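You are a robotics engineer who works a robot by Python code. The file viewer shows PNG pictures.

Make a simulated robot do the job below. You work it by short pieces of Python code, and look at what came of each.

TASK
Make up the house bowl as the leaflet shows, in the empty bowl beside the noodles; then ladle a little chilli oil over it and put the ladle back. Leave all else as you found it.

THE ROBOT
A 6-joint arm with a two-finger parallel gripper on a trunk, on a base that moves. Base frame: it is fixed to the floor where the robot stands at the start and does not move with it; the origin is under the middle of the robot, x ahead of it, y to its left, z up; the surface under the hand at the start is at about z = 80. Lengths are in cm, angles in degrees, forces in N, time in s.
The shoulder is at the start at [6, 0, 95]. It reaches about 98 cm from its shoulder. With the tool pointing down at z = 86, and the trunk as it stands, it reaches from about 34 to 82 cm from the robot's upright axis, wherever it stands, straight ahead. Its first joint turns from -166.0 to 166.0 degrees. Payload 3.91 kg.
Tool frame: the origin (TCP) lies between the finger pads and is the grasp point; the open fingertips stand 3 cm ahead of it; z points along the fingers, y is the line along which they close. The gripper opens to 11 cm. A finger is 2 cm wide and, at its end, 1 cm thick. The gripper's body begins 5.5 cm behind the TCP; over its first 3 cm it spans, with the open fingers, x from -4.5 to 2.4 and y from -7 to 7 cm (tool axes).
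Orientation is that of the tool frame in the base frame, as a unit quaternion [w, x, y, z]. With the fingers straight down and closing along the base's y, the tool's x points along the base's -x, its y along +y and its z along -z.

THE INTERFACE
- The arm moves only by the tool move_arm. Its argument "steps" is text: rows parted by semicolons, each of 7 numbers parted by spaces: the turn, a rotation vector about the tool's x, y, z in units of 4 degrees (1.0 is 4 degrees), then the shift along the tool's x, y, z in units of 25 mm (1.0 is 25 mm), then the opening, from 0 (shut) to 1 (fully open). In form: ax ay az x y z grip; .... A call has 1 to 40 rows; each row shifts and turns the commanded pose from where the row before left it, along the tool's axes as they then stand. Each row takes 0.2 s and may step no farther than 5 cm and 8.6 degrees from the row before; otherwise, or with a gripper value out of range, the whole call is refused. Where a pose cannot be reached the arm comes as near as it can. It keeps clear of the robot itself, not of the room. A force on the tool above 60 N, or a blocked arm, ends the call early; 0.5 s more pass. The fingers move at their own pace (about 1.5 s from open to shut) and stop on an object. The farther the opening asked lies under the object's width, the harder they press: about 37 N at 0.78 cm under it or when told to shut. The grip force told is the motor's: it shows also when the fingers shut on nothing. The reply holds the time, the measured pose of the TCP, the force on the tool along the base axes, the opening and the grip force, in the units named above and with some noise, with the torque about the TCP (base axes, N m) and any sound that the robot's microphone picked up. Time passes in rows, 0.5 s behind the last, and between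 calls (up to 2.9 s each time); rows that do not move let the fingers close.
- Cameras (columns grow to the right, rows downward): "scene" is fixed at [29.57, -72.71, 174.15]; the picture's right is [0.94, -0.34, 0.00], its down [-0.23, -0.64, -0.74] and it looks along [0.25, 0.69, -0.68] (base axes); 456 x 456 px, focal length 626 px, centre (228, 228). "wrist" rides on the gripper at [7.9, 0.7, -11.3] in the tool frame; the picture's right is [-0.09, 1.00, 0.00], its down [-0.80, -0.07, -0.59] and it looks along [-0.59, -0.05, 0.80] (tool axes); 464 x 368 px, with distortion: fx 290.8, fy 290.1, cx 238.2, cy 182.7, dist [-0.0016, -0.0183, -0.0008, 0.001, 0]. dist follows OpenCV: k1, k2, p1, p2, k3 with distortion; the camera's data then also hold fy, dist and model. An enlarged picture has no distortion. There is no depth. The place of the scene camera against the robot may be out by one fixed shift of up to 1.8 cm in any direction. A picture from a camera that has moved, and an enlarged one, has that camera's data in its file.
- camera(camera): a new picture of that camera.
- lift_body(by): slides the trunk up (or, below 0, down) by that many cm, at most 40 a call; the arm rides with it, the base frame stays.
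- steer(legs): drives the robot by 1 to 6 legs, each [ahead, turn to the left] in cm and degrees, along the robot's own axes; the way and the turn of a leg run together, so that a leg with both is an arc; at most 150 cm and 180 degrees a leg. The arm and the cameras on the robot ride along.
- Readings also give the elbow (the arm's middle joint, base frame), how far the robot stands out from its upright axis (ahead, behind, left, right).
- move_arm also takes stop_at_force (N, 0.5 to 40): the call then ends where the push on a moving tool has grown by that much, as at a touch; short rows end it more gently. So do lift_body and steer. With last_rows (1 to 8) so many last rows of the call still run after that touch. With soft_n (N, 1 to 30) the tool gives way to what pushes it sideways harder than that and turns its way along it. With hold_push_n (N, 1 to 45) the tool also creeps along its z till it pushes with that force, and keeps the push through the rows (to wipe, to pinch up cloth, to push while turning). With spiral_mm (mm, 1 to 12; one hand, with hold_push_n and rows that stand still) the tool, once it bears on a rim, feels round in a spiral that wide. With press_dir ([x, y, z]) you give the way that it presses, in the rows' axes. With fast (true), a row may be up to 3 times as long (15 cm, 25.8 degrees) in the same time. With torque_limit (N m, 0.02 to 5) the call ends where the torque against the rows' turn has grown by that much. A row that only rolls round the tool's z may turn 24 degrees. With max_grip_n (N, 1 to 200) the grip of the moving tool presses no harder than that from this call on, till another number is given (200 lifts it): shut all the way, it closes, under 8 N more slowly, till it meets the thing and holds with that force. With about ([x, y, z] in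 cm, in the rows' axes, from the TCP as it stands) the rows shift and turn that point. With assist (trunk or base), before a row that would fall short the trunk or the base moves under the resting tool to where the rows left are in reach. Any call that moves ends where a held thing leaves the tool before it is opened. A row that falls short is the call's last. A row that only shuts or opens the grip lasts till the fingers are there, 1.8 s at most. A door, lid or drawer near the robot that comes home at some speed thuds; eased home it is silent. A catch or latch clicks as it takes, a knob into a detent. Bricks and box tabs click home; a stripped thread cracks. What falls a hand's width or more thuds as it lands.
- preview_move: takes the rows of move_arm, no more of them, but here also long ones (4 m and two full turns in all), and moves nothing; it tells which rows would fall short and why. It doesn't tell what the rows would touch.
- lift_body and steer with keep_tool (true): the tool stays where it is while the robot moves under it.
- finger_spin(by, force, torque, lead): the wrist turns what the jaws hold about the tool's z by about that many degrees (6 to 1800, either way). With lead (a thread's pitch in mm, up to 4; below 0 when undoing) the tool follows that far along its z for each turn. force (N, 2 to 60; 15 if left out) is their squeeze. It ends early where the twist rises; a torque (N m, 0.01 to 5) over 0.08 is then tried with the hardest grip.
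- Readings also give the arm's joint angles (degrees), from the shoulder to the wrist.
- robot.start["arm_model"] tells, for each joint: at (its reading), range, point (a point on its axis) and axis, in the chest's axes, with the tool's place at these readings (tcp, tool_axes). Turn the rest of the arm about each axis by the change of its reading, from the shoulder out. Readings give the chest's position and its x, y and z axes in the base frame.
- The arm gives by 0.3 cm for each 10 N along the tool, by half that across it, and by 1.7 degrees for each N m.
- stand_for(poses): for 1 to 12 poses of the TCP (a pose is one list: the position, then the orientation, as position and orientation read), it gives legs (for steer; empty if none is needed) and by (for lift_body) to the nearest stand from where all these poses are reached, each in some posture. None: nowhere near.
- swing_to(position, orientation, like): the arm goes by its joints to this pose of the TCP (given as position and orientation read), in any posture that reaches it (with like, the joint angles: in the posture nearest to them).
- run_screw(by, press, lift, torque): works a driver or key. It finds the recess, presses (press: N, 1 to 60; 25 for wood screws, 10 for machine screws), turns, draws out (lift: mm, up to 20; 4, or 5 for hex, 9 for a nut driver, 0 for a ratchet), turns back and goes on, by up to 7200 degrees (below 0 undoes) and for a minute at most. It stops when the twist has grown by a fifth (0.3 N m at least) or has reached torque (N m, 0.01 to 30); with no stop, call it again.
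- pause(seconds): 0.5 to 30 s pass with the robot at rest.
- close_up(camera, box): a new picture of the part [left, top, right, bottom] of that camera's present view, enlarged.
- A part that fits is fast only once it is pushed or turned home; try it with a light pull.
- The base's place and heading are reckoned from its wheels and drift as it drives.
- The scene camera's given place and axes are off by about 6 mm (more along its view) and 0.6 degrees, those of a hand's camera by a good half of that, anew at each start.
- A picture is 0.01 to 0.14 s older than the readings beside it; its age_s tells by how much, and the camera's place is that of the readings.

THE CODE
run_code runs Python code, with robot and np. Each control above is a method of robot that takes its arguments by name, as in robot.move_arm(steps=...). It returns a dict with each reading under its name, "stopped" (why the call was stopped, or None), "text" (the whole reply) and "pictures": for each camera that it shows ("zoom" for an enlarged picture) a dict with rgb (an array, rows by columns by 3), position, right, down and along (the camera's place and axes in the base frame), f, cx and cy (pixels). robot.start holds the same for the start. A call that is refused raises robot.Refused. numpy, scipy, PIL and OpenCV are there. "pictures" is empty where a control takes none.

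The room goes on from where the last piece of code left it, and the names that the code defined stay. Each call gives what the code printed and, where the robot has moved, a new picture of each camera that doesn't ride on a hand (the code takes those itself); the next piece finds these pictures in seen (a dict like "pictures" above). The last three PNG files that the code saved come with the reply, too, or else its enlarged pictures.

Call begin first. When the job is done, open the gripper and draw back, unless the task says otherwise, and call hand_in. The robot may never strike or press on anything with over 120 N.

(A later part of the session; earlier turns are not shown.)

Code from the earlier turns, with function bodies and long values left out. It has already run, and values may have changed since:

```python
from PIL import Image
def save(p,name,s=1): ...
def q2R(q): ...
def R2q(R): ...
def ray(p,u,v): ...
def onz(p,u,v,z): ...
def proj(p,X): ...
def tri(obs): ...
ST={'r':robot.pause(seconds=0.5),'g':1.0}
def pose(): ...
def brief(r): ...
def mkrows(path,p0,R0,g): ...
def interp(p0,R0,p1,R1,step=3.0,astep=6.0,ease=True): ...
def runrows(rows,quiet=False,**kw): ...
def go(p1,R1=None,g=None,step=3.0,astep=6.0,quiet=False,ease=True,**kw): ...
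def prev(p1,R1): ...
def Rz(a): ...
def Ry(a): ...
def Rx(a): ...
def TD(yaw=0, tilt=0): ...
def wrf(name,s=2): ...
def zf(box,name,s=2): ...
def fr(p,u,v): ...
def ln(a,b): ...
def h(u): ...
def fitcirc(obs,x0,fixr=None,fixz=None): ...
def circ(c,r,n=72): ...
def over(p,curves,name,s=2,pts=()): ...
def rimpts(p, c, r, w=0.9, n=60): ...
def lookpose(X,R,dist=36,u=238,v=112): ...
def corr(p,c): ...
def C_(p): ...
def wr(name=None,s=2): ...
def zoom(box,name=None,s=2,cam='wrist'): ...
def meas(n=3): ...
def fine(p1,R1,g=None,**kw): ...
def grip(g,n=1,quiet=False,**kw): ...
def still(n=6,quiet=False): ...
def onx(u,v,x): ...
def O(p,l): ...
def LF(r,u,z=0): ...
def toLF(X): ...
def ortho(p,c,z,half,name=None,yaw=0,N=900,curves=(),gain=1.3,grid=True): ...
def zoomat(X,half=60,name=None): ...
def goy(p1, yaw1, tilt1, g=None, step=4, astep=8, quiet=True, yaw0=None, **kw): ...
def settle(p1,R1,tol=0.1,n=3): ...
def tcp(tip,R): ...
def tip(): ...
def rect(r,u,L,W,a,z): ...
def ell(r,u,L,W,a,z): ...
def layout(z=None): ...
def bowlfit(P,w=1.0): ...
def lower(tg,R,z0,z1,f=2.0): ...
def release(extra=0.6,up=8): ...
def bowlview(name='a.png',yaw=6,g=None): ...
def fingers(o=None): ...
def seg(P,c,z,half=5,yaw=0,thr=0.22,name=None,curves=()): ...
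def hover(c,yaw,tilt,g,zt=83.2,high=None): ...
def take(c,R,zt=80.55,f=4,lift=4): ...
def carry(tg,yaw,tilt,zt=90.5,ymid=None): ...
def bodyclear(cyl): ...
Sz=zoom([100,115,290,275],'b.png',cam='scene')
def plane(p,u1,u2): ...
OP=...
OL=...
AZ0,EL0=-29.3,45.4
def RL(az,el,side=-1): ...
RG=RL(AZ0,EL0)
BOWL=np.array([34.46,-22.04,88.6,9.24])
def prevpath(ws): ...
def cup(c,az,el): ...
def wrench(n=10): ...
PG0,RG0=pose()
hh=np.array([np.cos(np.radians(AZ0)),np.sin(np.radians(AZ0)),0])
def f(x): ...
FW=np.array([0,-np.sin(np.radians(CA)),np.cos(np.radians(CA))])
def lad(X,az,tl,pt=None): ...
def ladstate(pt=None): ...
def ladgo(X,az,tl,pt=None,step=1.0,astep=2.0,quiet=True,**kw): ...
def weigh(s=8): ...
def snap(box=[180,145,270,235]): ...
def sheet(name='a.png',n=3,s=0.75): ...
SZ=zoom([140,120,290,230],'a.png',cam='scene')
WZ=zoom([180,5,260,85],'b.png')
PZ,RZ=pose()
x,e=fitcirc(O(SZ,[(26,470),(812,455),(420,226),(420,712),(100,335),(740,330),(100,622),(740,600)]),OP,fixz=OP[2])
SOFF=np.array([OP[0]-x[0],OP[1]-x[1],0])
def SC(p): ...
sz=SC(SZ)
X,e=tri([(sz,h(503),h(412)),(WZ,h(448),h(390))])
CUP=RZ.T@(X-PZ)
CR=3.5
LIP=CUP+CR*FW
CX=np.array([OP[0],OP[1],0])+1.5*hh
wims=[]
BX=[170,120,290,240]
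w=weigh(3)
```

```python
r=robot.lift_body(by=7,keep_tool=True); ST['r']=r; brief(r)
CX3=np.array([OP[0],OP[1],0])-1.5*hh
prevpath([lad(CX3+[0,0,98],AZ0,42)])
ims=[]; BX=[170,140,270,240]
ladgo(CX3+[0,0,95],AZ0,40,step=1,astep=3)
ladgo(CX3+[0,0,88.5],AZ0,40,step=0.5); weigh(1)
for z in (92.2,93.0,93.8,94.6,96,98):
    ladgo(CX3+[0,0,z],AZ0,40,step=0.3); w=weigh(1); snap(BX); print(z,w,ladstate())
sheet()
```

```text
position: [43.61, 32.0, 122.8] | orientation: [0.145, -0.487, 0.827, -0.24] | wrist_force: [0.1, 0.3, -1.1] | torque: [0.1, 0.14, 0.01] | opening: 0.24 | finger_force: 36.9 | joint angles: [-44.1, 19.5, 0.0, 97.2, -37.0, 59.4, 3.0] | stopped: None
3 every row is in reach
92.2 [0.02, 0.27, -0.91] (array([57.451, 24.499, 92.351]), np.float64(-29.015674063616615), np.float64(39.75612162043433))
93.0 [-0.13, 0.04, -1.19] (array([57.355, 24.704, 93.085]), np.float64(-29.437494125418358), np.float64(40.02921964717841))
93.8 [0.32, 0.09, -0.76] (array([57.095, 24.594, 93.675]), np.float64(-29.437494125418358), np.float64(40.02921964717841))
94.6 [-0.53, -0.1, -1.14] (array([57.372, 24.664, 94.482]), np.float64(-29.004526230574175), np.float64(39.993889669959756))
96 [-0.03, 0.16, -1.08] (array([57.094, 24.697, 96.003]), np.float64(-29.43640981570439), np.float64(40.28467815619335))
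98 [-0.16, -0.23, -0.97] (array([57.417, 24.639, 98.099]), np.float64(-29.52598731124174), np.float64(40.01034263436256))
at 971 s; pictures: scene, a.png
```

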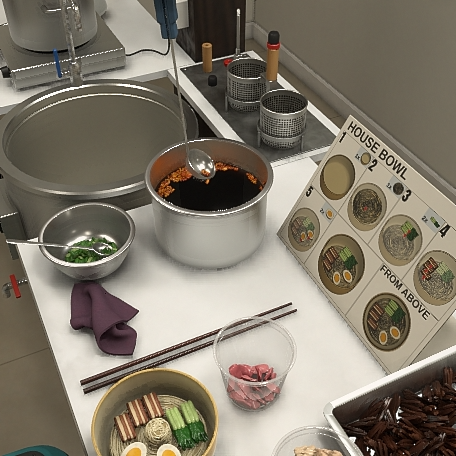

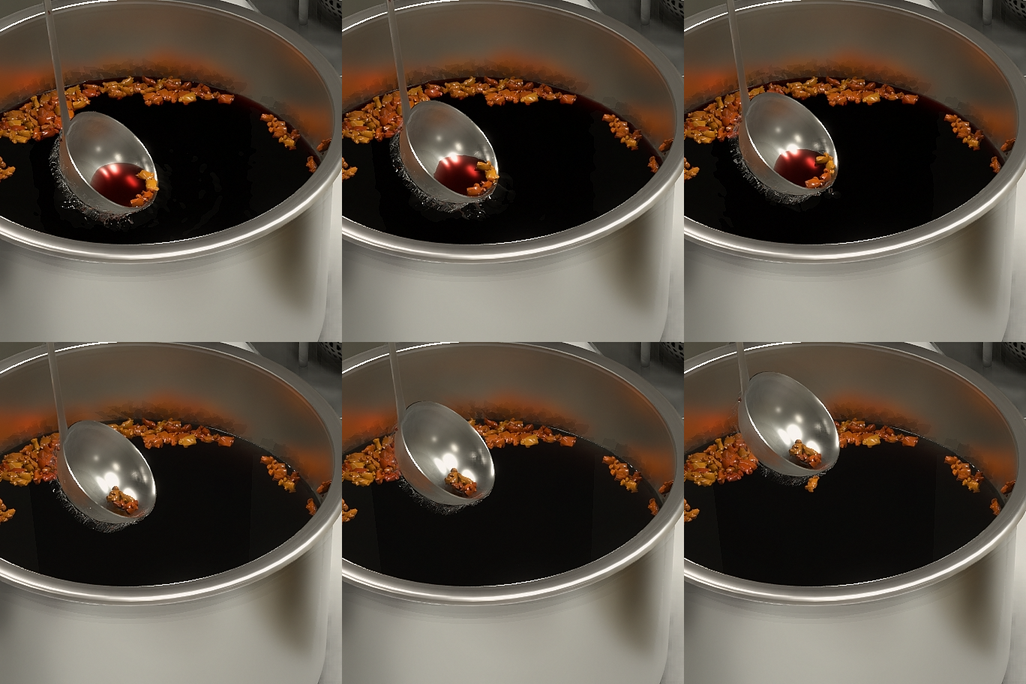

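```python
def vlift(steps,**kw):
    p,R=pose(); path=[]; z=0
    for s_ in steps: z+=s_; path.append((p+[0,0,z],R))
    return runrows(mkrows(path,p,R,0),True,**kw)
ims=[]; BX=[160,90,300,230]
ladgo(CX+[0,0,94],AZ0,18,step=1,astep=3)
ladgo(CX+[0,0,87.8],AZ0,18,step=0.5); weigh(1)
ladgo(CX+[0,0,91.6],AZ0,18,step=0.3); weigh(1)
ladgo(CX+[0,0,91.2],AZ0,0,step=0.3,astep=2); weigh(1); snap(BX)
prevpath([lad(CX+[0,0,108],AZ0,0)])
r=vlift([3,4.9,4.5,2.5,1,0.3]); snap(BX); w=weigh(3); snap(BX); print(w,ladstate(),r['text'][:400])
sheet()
```

```text
2 every row is in reach
[0.21, 0.0, -1.41] (array([ 59.703,  22.851, 107.47 ]), np.float64(-29.101395561064123), np.float64(-0.30630266930488403)) time_s: 990.5
position: [39.36, 33.82, 126.91]
orientation: [0.191, -0.468, 0.797, -0.331]
wrist_force: [-0.1, -0.1, -0.7]
torque: [0.13, 0.21, 0.01]
opening: 0.27
finger_force: 36.9
joint angles: [-53.0, 16.6, 0.0, 99.2, -49.2, 68.0, 14.8]
elbow: [6.54, 12.27, 154.1]
joints allow a turn about the tool's z of: [150.0, -180.0]
trunk travel left (down, up): [-59.6, 1.4]
robot x, y, heading: [-8.1, 0
at 994 s; pictures: scene, a.png
```

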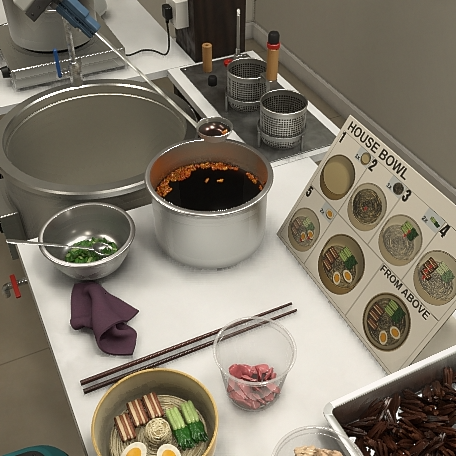

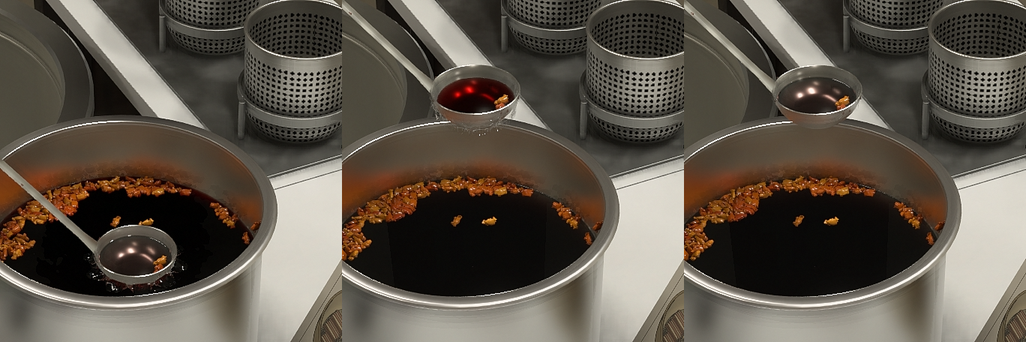

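```python
w=weigh(12); print(w)
zoom([185,100,245,160],'a.png',cam='scene'); zoom([180,5,270,95],'b.png')
AZ1=-80; h1=np.array([np.cos(np.radians(AZ1)),np.sin(np.radians(AZ1)),0])
BC=np.array([BOWL[0],BOWL[1],0])
prevpath([lad([47,2,105],-55,0),lad(BC+[0,0,101],AZ1,0,LIP),lad(BC+[0,0,92.5],AZ1,0,LIP),lad(BC+[0,0,91],AZ1,40,LIP)])
```

```text
[-0.04, -0.04, -1.36]
8 every row is in reach
at 1006 s; pictures: scene, a.png, b.png
```

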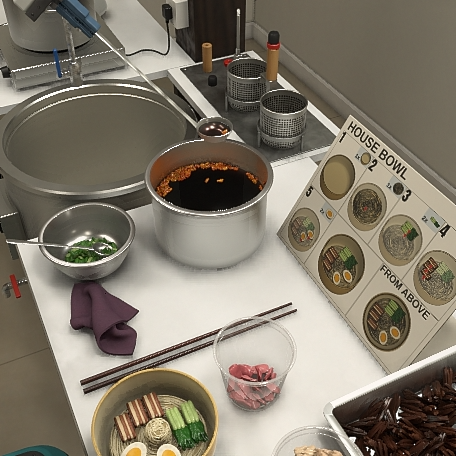

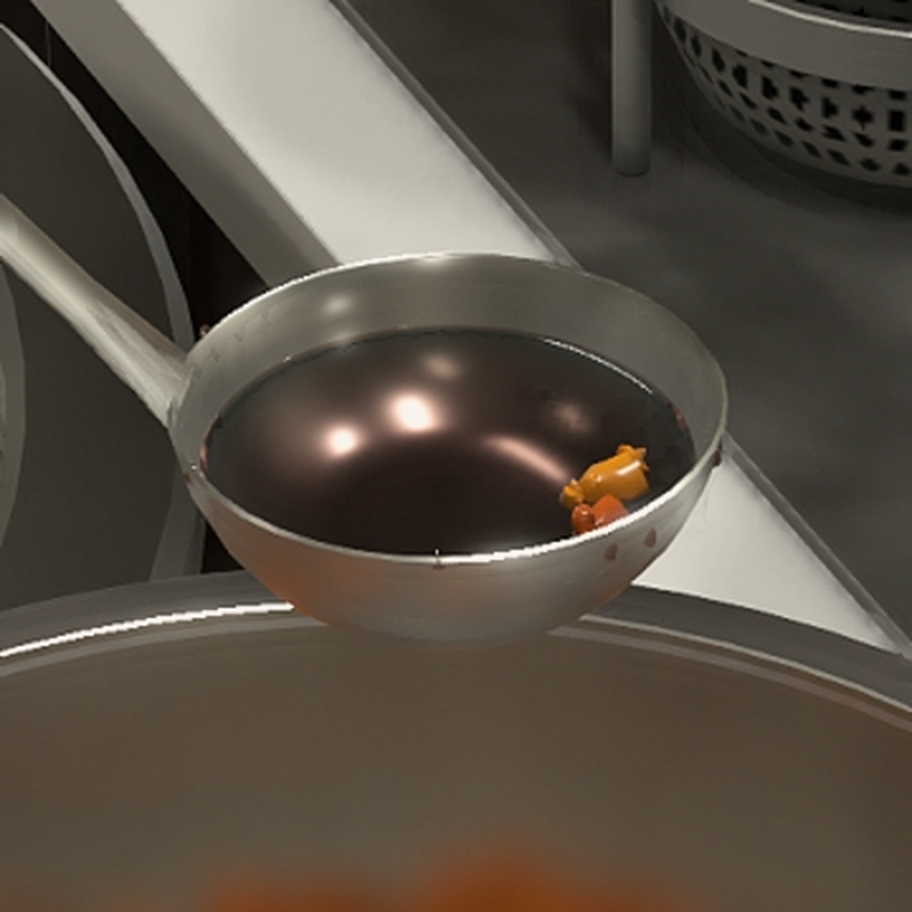

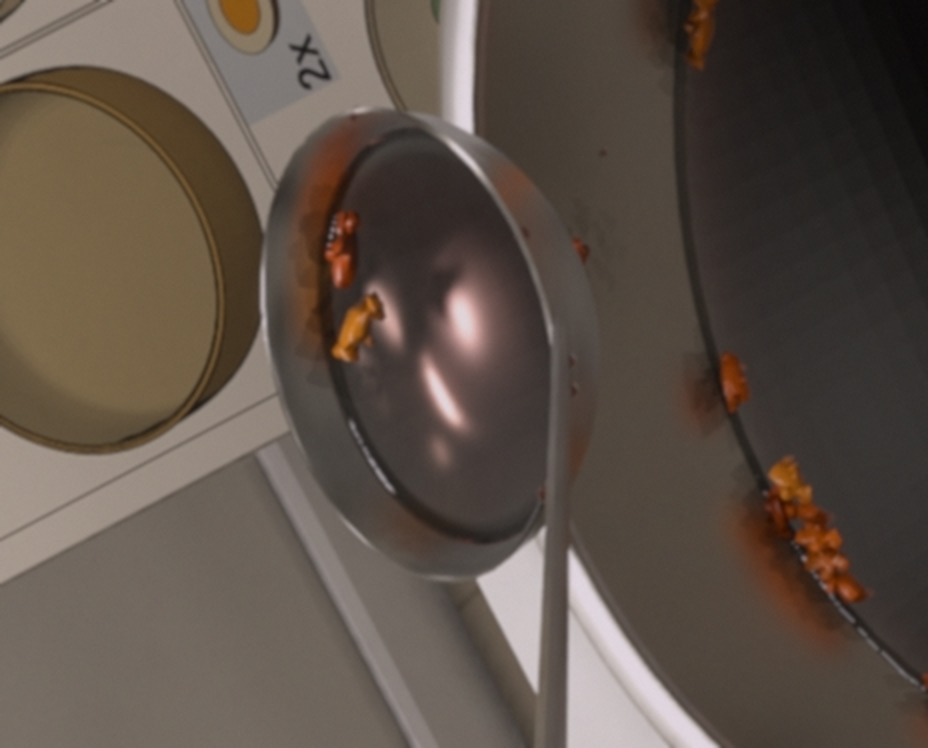

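```python
ladgo([47,3,104],-55,0,step=1.0,astep=1.5); print(ladstate())
ladgo(BC+[0,0,100]-3.0*h1,AZ1,0,step=1.0,astep=1.5); print(ladstate(),ladstate(LIP)[0],weigh(2))
P=wr(); d=bowlfit(P); over(P,[circ(BOWL[:3],BOWL[3]),circ(ladstate()[0],CR)],'a.png',pts=[BC+[0,0,87]])
sz=SC(zoom([80,340,240,456],cam='scene')); over(sz,[circ(BOWL[:3],BOWL[3]),circ(ladstate()[0],CR)],'b.png')
```

```text
(array([ 46.942,   3.324, 103.896]), np.float64(-55.14476105883698), np.float64(0.4024616099203655))
(array([ 34.005, -18.981,  99.707]), np.float64(-79.83414799742701), np.float64(0.18366415323191632)) [ 34.623 -22.426  99.658] [-0.24, -0.03, -1.4]
rim pts 46 offset [-0.12  -0.044  0.   ] err 0.075
at 1023 s; pictures: scene, a.png, b.png
```

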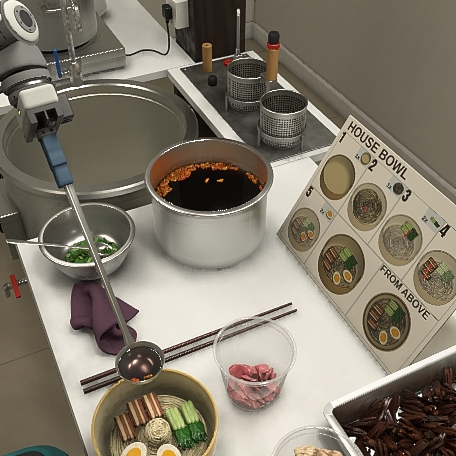

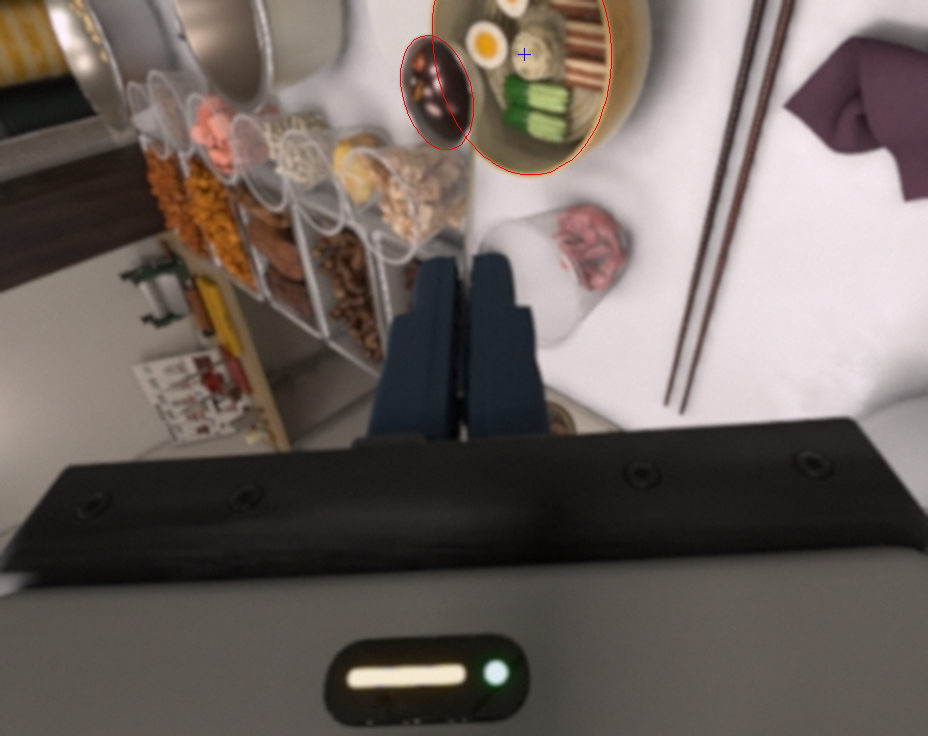

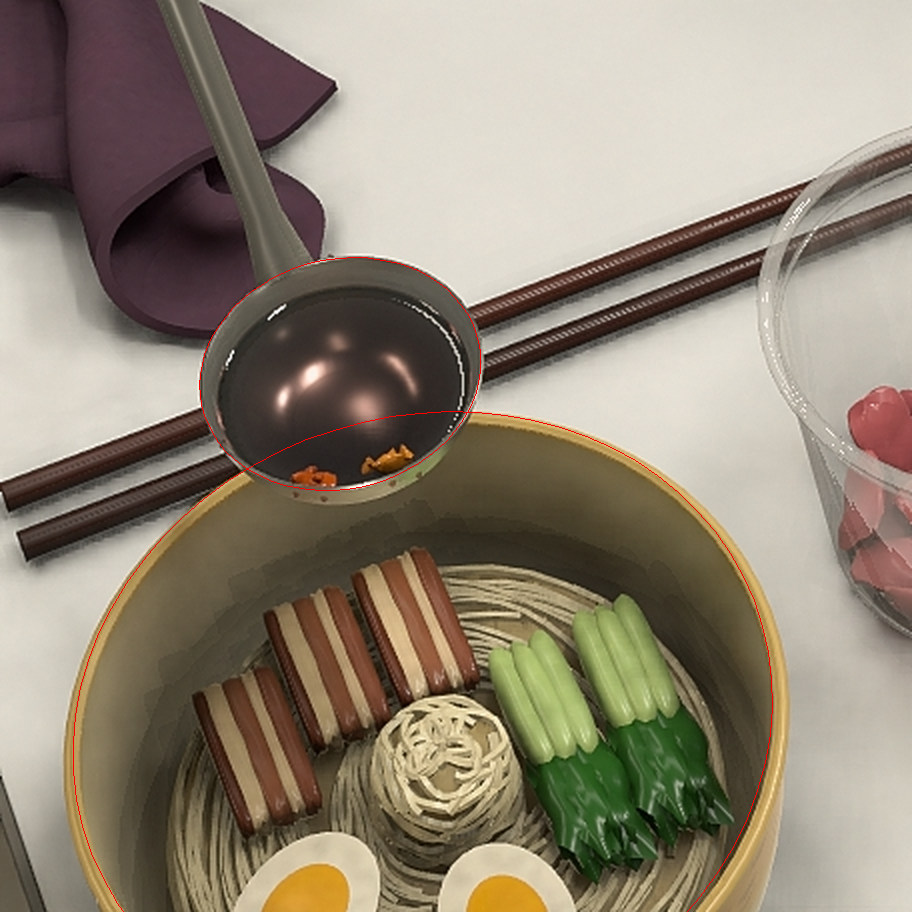

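```python
ims=[]; BX=[85,330,225,456]
LP=BC+0.8*h1
ladgo(LP+[0,0,92.6],AZ1,5,LIP,step=0.6); snap(BX); print(ladstate(LIP))
ladgo(LP+[0,0,91.8],AZ1,17,LIP,astep=1.5); snap(BX)
for tl,z in ((24,91.5),(30,91.2),(36,91.0)):
    ladgo(LP+[0,0,z],AZ1,tl,LIP,astep=0.8); snap(BX); print(tl,weigh(1.5),ladstate(LIP)[0])
snap(BX); sheet(s=0.8)
```

```text
(array([ 34.517, -23.014,  92.719]), np.float64(-79.99334716797968), np.float64(4.9382855273325035))
24 [-0.01, -0.21, -1.15] [ 34.694 -22.812  91.493]
30 [0.08, -0.13, -1.22] [ 34.356 -22.825  91.328]
36 [0.03, -0.01, -1.19] [ 34.747 -22.834  91.002]
at 1044 s; pictures: scene, a.png
```

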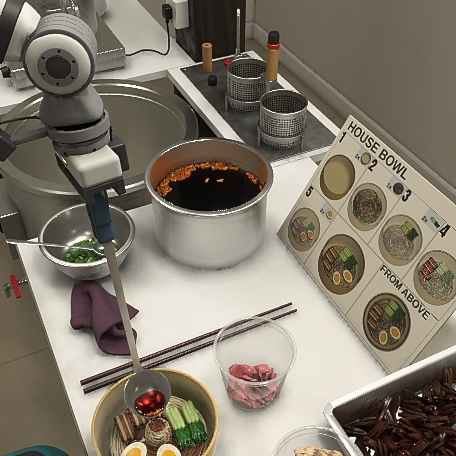

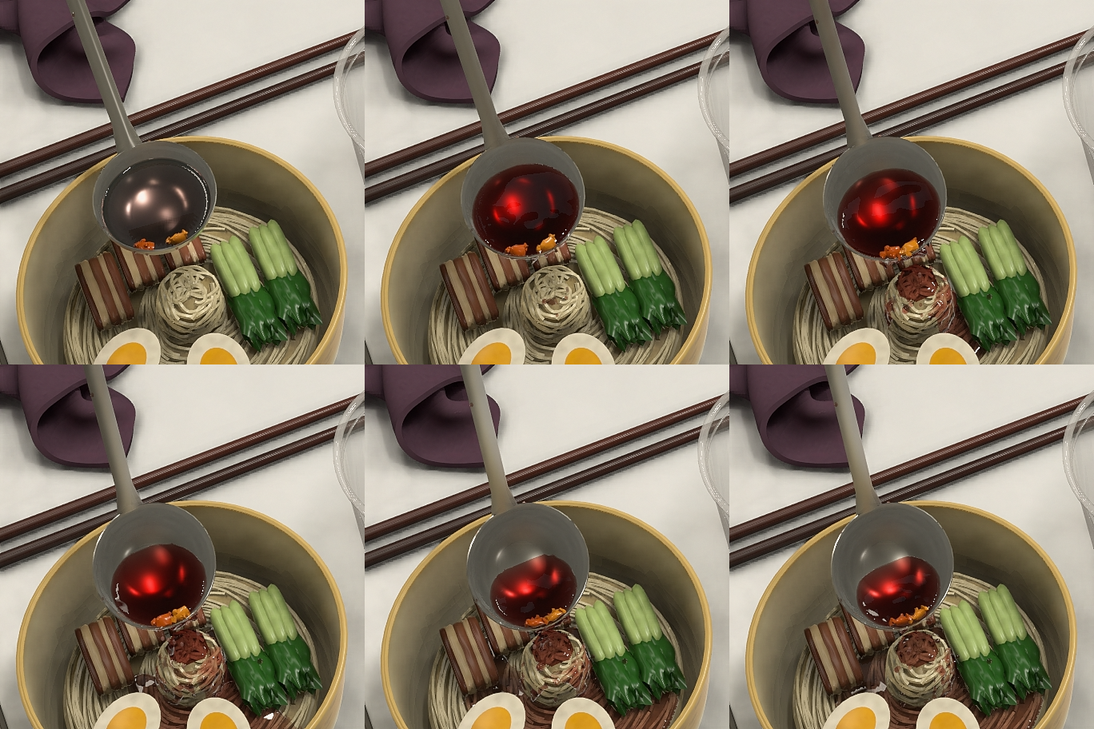

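```python
ims=[]
ladgo(LP+[0,0,90.8],AZ1,46,LIP,astep=0.8); snap(BX); print(weigh(4),ladstate(LIP)); snap(BX)
ladgo(LP+[0,0,93.5],AZ1,0,LIP,astep=2.5); print(weigh(10)); snap(BX)
sheet(s=0.8)
zoom([115,355,185,425],'b.png',cam='scene'); zoom([170,0,300,110],'c.png')
```

```text
[0.08, 0.02, -0.97] (array([ 34.467, -22.771,  90.597]), np.float64(-80.0161948330898), np.float64(46.29821206495174))
[0.01, 0.01, -1.14]
at 1070 s; pictures: scene, a.png, b.png, c.png
```

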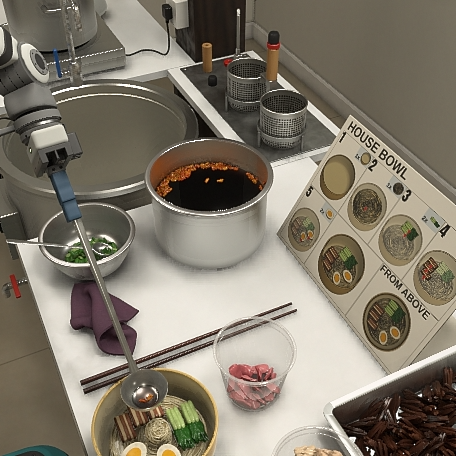

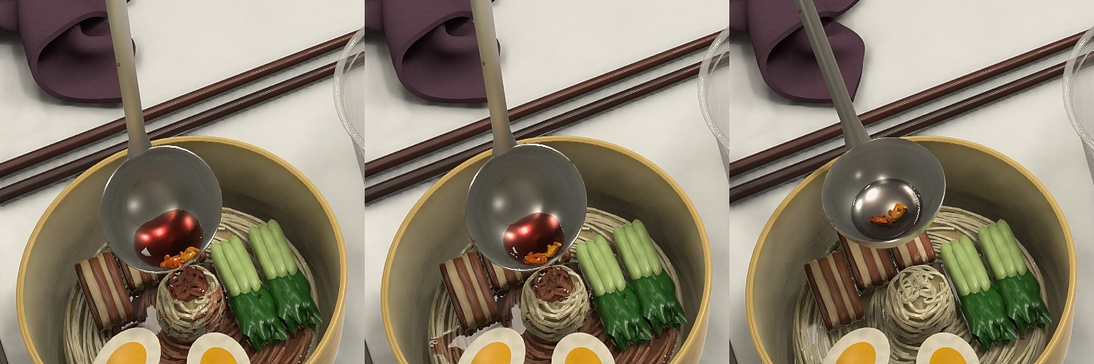

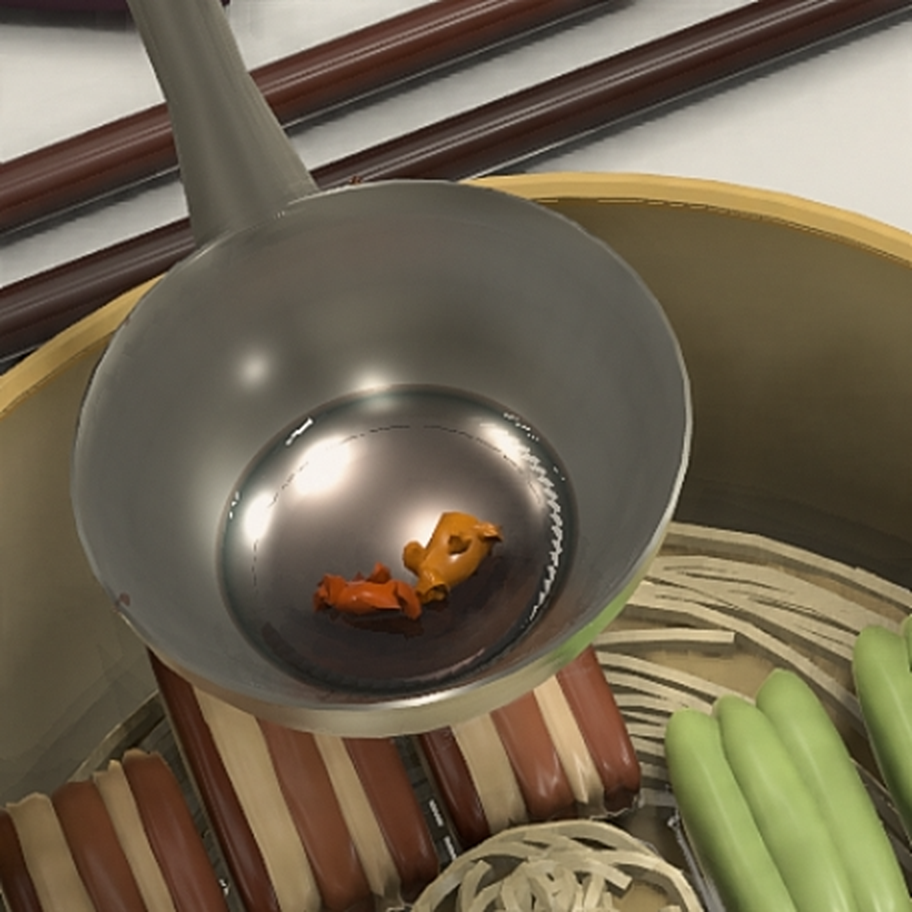

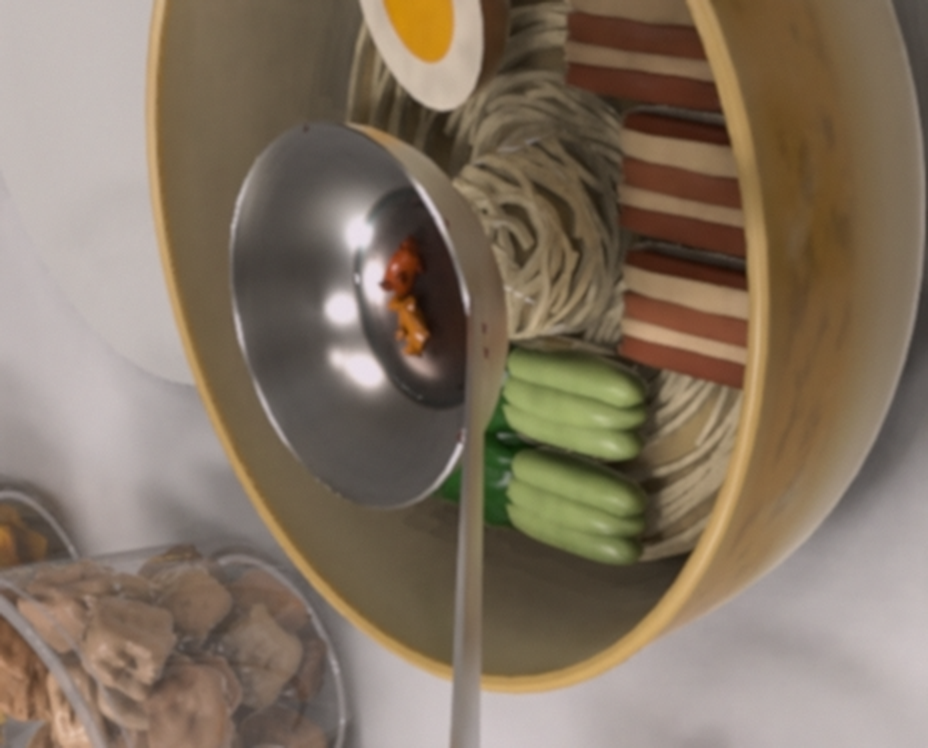

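```python
ladgo(BC+[0,0,103]-2.7*h1,AZ1,0,step=1.0)
ladgo([47,3,105],-55,0,step=1.3,astep=2)
C0=PG0+RG0@CUP; print('orig cup',C0,np.hypot(*(C0[:2]-OP[:2])))
ladgo([C0[0]-1.5*hh[0],C0[1]-1.5*hh[1],103],AZ0,0,step=1.3,astep=2); still(3,True)
sz=SC(zoom([140,100,290,250],cam='scene')); over(sz,[circ(OP[:3],OP[3]),circ(ladstate()[0],CR)],'a.png')
ladgo([C0[0]-1.0*hh[0],C0[1]-1.0*hh[1],92],AZ0,0,step=0.9)
ladgo([C0[0]-0.3*hh[0],C0[1]-0.3*hh[1],87],AZ0,0,step=0.3)
go(PG0+[0,0,1.6],RG,step=0.4,quiet=True); still(8)
print(pose()[0]-PG0)
```

```text
orig cup [62.792 21.415 82.878] 4.870130105090367
position: [42.68, 32.25, 104.31] | orientation: [0.193, -0.468, 0.798, -0.326] | wrist_force: [0.1, 0.5, -0.5] | mean force: [-0.08, -0.17, -0.63] | torque: [0.06, 0.09, 0.01] | opening: 0.28 | finger_force: 36.9 | joint angles: [-48.8, 35.6, 0.0, 109.7, -66.6, 48.7, 42.2] | stopped: None
  >> joints allow a turn about the tool's z of: [130.0, -210.0]
[-0.12 -0.06  1.59]
at 1100 s; pictures: scene, a.png
```

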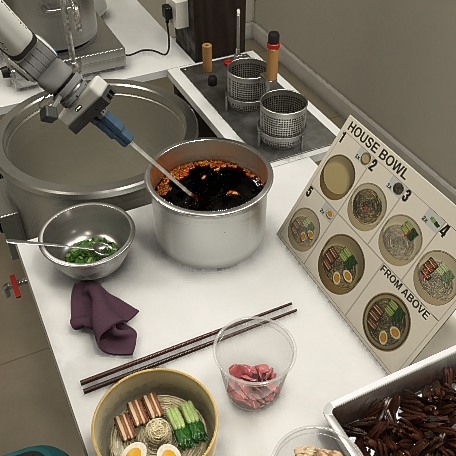

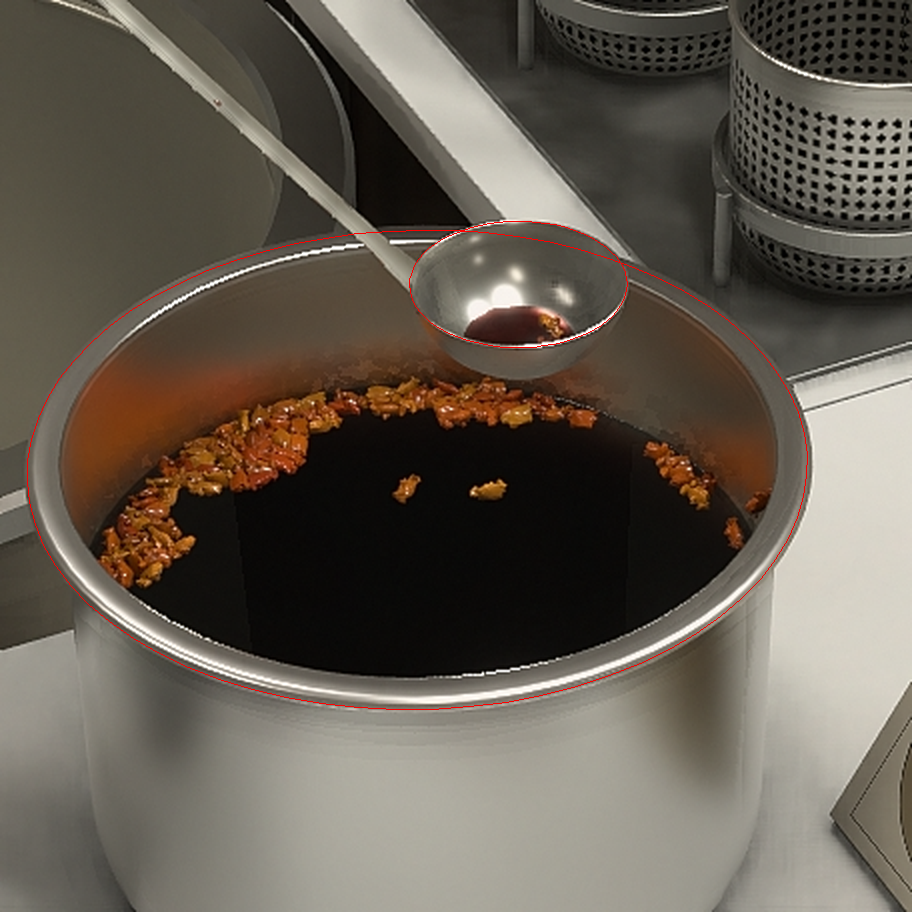

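```python
zoom([85,350,225,456],'a.png',cam='scene'); zoom([60,230,330,456],'b.png',cam='scene')
r=go(PG0-[0,0,0.3],RG,step=0.1,ease=False,stop_at_force=2.0); still(8); print(pose()[0]-PG0)
```

```text
position: [42.95, 32.53, 102.68] | orientation: [0.193, -0.467, 0.799, -0.325] | wrist_force: [1.9, -1.3, -1.3] | torque: [0.1, 0.13, 0.0] | opening: 0.28 | finger_force: 36.8 | joint angles: [-48.7, 37.7, 0.0, 109.2, -67.8, 48.0, 44.0] | stopped: stopped in row 18: the force on the tool changed by as much as was asked; the commanded pose now lies on the row's line, as far along as the tool got
  >> joints allow a turn about the tool's z of: [120.0, -210.0]
  >> stopped in row 18: the force on the tool changed by as much as was asked; the commanded pose now lies on the row's line, as far along as the tool got
position: [42.94, 32.54, 102.69] | orientation: [0.193, -0.467, 0.799, -0.325] | wrist_force: [1.2, -0.8, -1.1] | mean force: [1.89, -1.12, -0.49] | torque: [0.08, 0.17, 0.0] | opening: 0.28 | finger_force: 36.7 | joint angles: [-48.8, 37.7, 0.0, 109.2, -67.8, 48.1, 44.0] | stopped: None
  >> joints allow a turn about the tool's z of: [120.0, -210.0]
[ 0.14  0.23 -0.03]
at 1110 s; pictures: scene, a.png, b.png
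```

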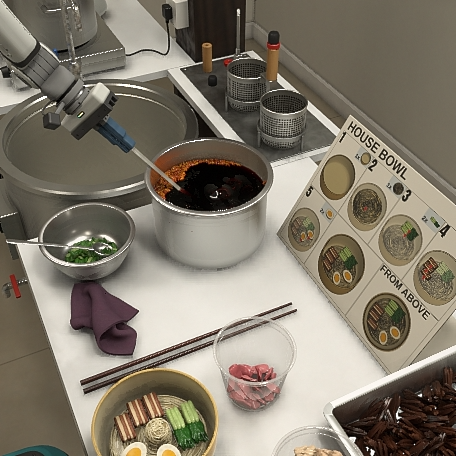

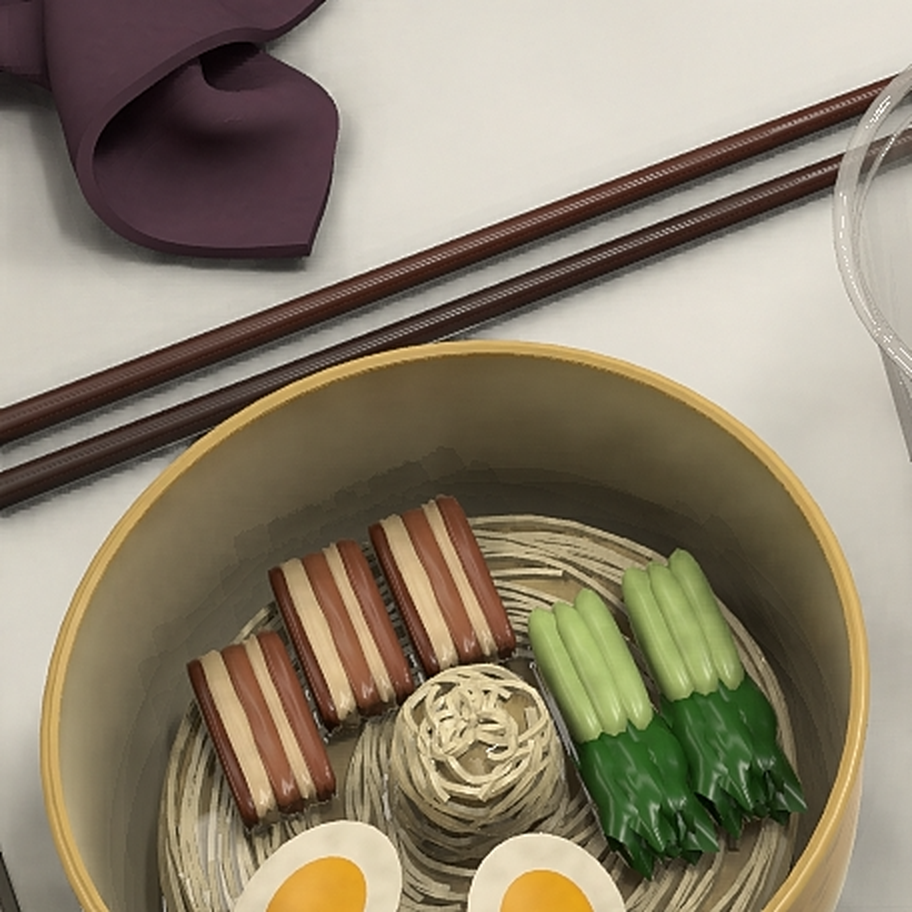

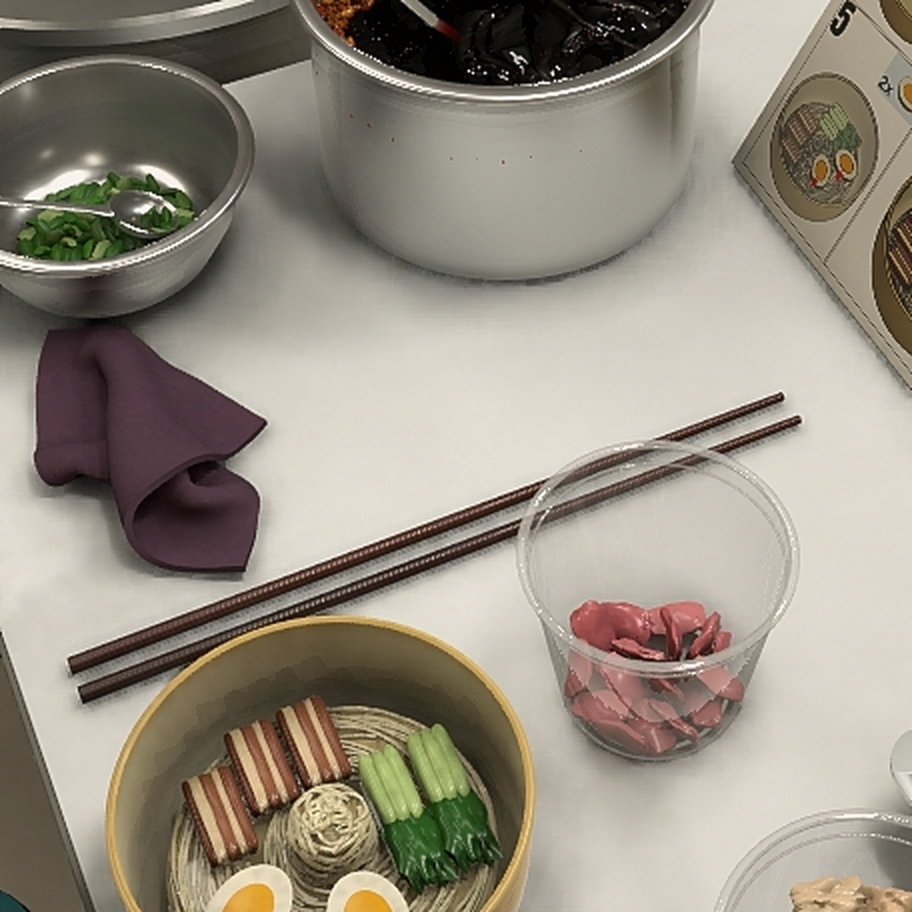

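```python
p,R=pose(); go(p+0.15*hh,R,quiet=True); still(6)
grip(0.75/11,1,True); still(5)
grip(3.0/11,1,True); still(5)
zoom([70,95,190,215],'a.png',cam='scene')
p,R=pose(); go(p-8*R[:,2],R,step=1.0,stop_at_force=3); go(p-16*R[:,2],R,step=2,quiet=True)
weigh(3)
Sz2=zoom([100,115,290,275],cam='scene')
Image.fromarray(np.hstack([Sz['rgb'],Sz2['rgb']])).save('b.png')
```

```text
position: [42.96, 32.39, 102.52] | orientation: [0.192, -0.468, 0.799, -0.325] | wrist_force: [-0.3, 0.5, -1.1] | mean force: [-0.35, 0.12, -1.05] | torque: [0.09, 0.22, -0.01] | opening: 0.28 | finger_force: 36.8 | joint angles: [-48.6, 37.7, 0.0, 109.0, -67.6, 47.9, 43.6] | stopped: None
  >> joints allow a turn about the tool's z of: [120.0, -210.0]
position: [42.95, 32.4, 102.48] | orientation: [0.194, -0.467, 0.798, -0.329] | wrist_force: [0.3, -0.7, 0.4] | mean force: [-0.09, 0.24, -0.01] | torque: [0.04, -0.01, 0.0] | opening: 0.77 | finger_force: 0.0 | joint angles: [-48.7, 37.8, 0.0, 109.1, -68.2, 48.2, 44.3] | stopped: None
  >> joints allow a turn about the tool's z of: [120.0, -210.0]
position: [42.94, 32.37, 102.49] | orientation: [0.194, -0.467, 0.798, -0.329] | wrist_force: [0.3, -0.4, 0.2] | mean force: [0.17, 0.2, -0.27] | torque: [0.01, 0.0, -0.02] | opening: 3.06 | finger_force: 0.2 | joint angles: [-48.7, 37.8, 0.0, 109.2, -68.2, 48.2, 44.3] | stopped: None
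  >> joints allow a turn about the tool's z of: [120.0, -210.0]
position: [38.06, 35.03, 108.34] | orientation: [0.195, -0.468, 0.797, -0.328] | wrist_force: [0.4, -0.1, 0.0] | torque: [0.01, 0.01, 0.03] | opening: 3.06 | finger_force: 0.1 | joint angles: [-54.9, 30.9, 0.0, 110.0, -60.1, 54.2, 39.4] | stopped: None
  >> joints allow a turn about the tool's z of: [130.0, -210.0]
at 1128 s; pictures: scene, a.png, b.png
```

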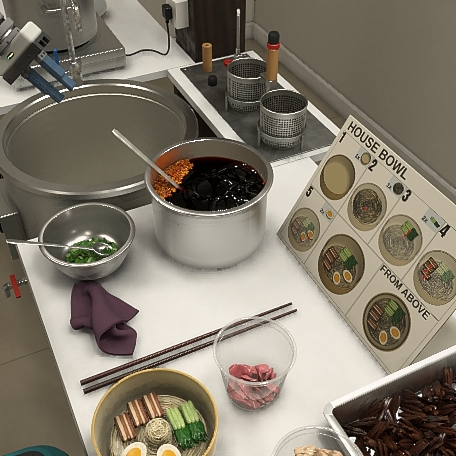

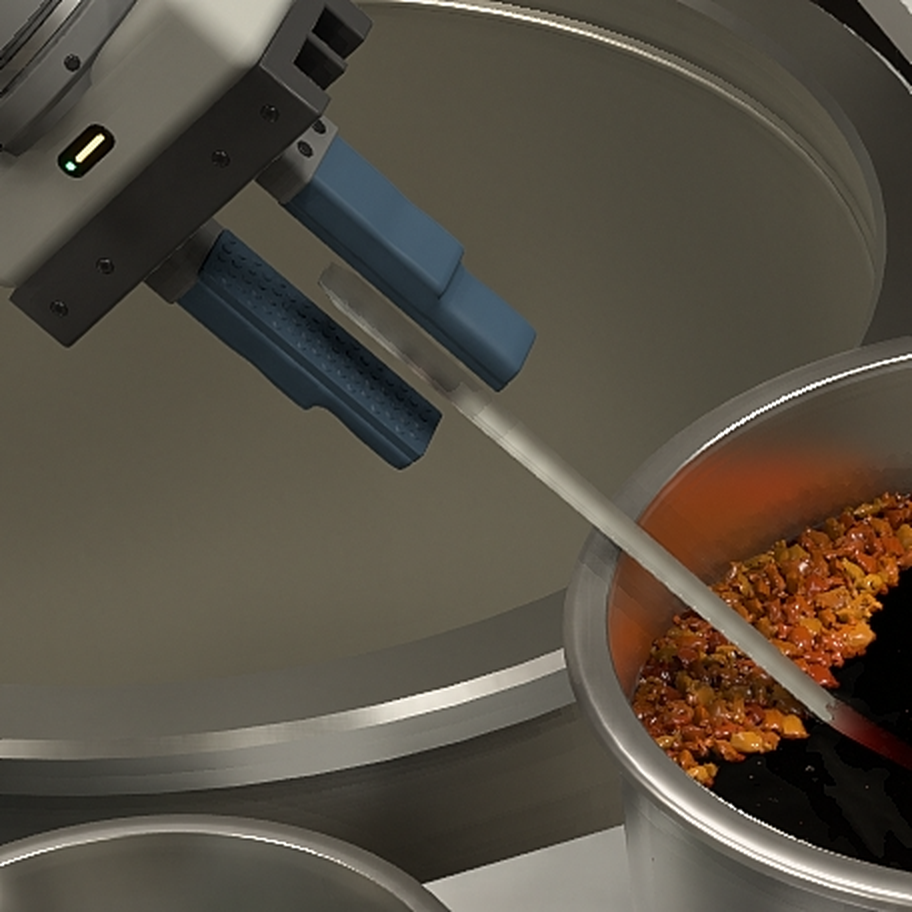

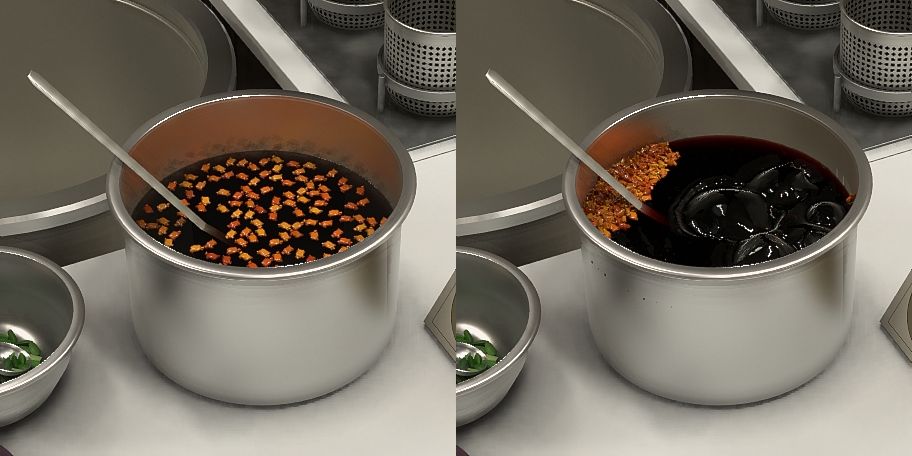

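```python
ims=[]
def lev():
    z=SC(zoom([140,130,280,230],cam='scene'))
    rgb=z['rgb'].astype(float).mean(2); out=[]
    for a in (40,55,70):
        zs=np.linspace(88,95.5,76); X=np.stack([np.full(76,OP[0]+11.9*np.cos(np.radians(a))),np.full(76,OP[1]+11.9*np.sin(np.radians(a))),zs],1)
        uv=proj(z,X).round().astype(int); v=rgb[uv[:,1],uv[:,0]]
        k=np.where(v<45)[0]; out.append(zs[k.max()] if len(k) else np.nan)
    ims.append(z['rgb']); return out
for i in range(3):
    print(ST['r']['time_s'],lev()); weigh(3)
print(ST['r']['time_s'],lev())
sheet(n=2,s=1)
```

```text
1127.9 [np.float64(91.7), np.float64(91.9), np.float64(92.0)]
1134.3 [np.float64(91.9), np.float64(91.8), np.float64(91.9)]
1137.5 [np.float64(92.2), np.float64(92.0), np.float64(91.9)]
1140.7 [np.float64(92.0), np.float64(92.1), np.float64(92.2)]
at 1141 s; pictures: scene, a.png
```

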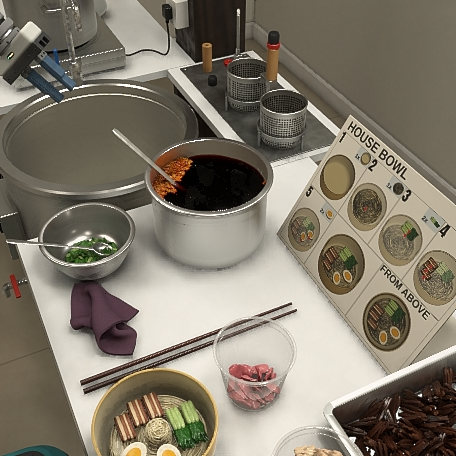

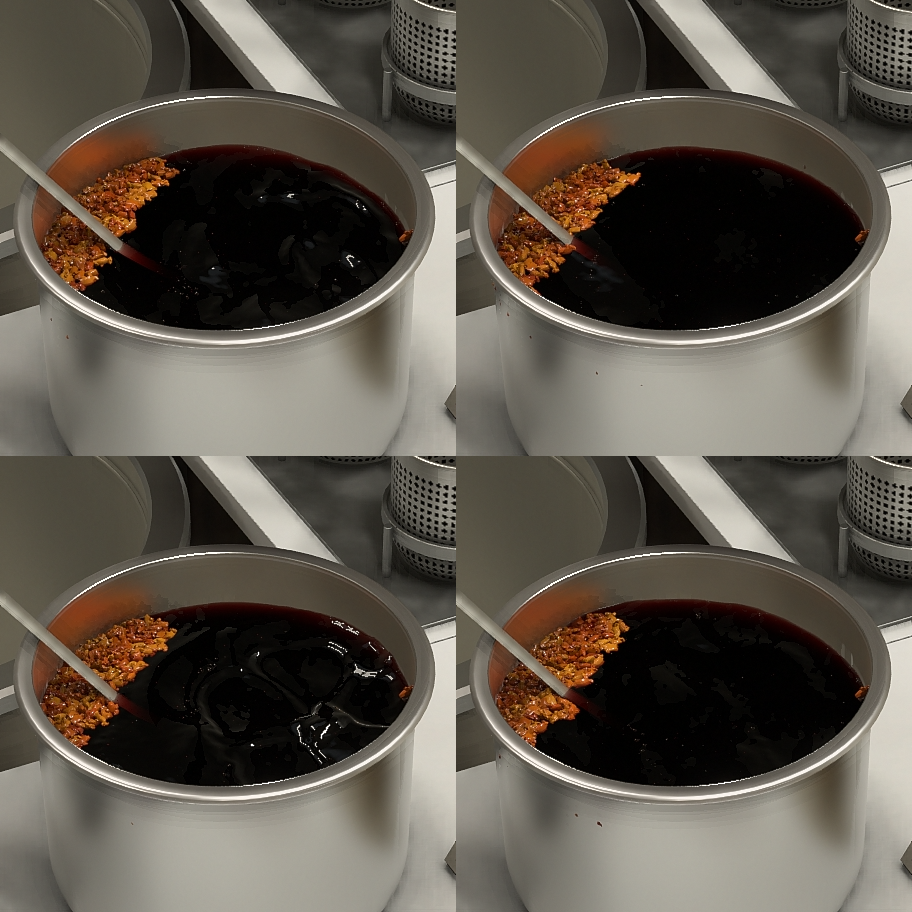

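```python
ims=[]
p,R=pose()
go([33,20,122],TD(20,10),g=1.0,step=4.5,astep=8,quiet=True)
R=TD(6,22); go(lookpose(BOWL[:3],R,36),R,step=4.5,astep=8,quiet=True)
P=zoom([120,0,356,200]); d=bowlfit(P)
YAW=5.5; ortho(P,BOWL[:2]+d[:2],85.5,11,'b.png',yaw=YAW,gain=1.15,grid=False,curves=[c+d for c in layout()])
print(ST['r']['time_s'],lev())
go([25,-10,125],TD(0,0),step=4.5,astep=8)
print(ST['r']['time_s'],lev()); sheet(n=2,s=1)
```

```text
rim pts 120 offset [-0.035  0.07   0.   ] err 0.012
1149.5 [nan, nan, nan]
position: [25.08, -9.8, 124.77] | orientation: [0.002, 0.001, 1.0, 0.0] | wrist_force: [-0.2, 0.3, -0.3] | torque: [0.01, 0.02, 0.01] | opening: 11.0 | finger_force: 0.0 | joint angles: [21.9, -14.9, 0.0, 128.2, 0.1, 66.4, -20.4] | stopped: None
  >> joints allow a turn about the tool's z of: [190.0, -150.0]
1152.8 [np.float64(92.7), np.float64(92.6), np.float64(92.7)]
at 1153 s; pictures: scene, b.png, a.png
```

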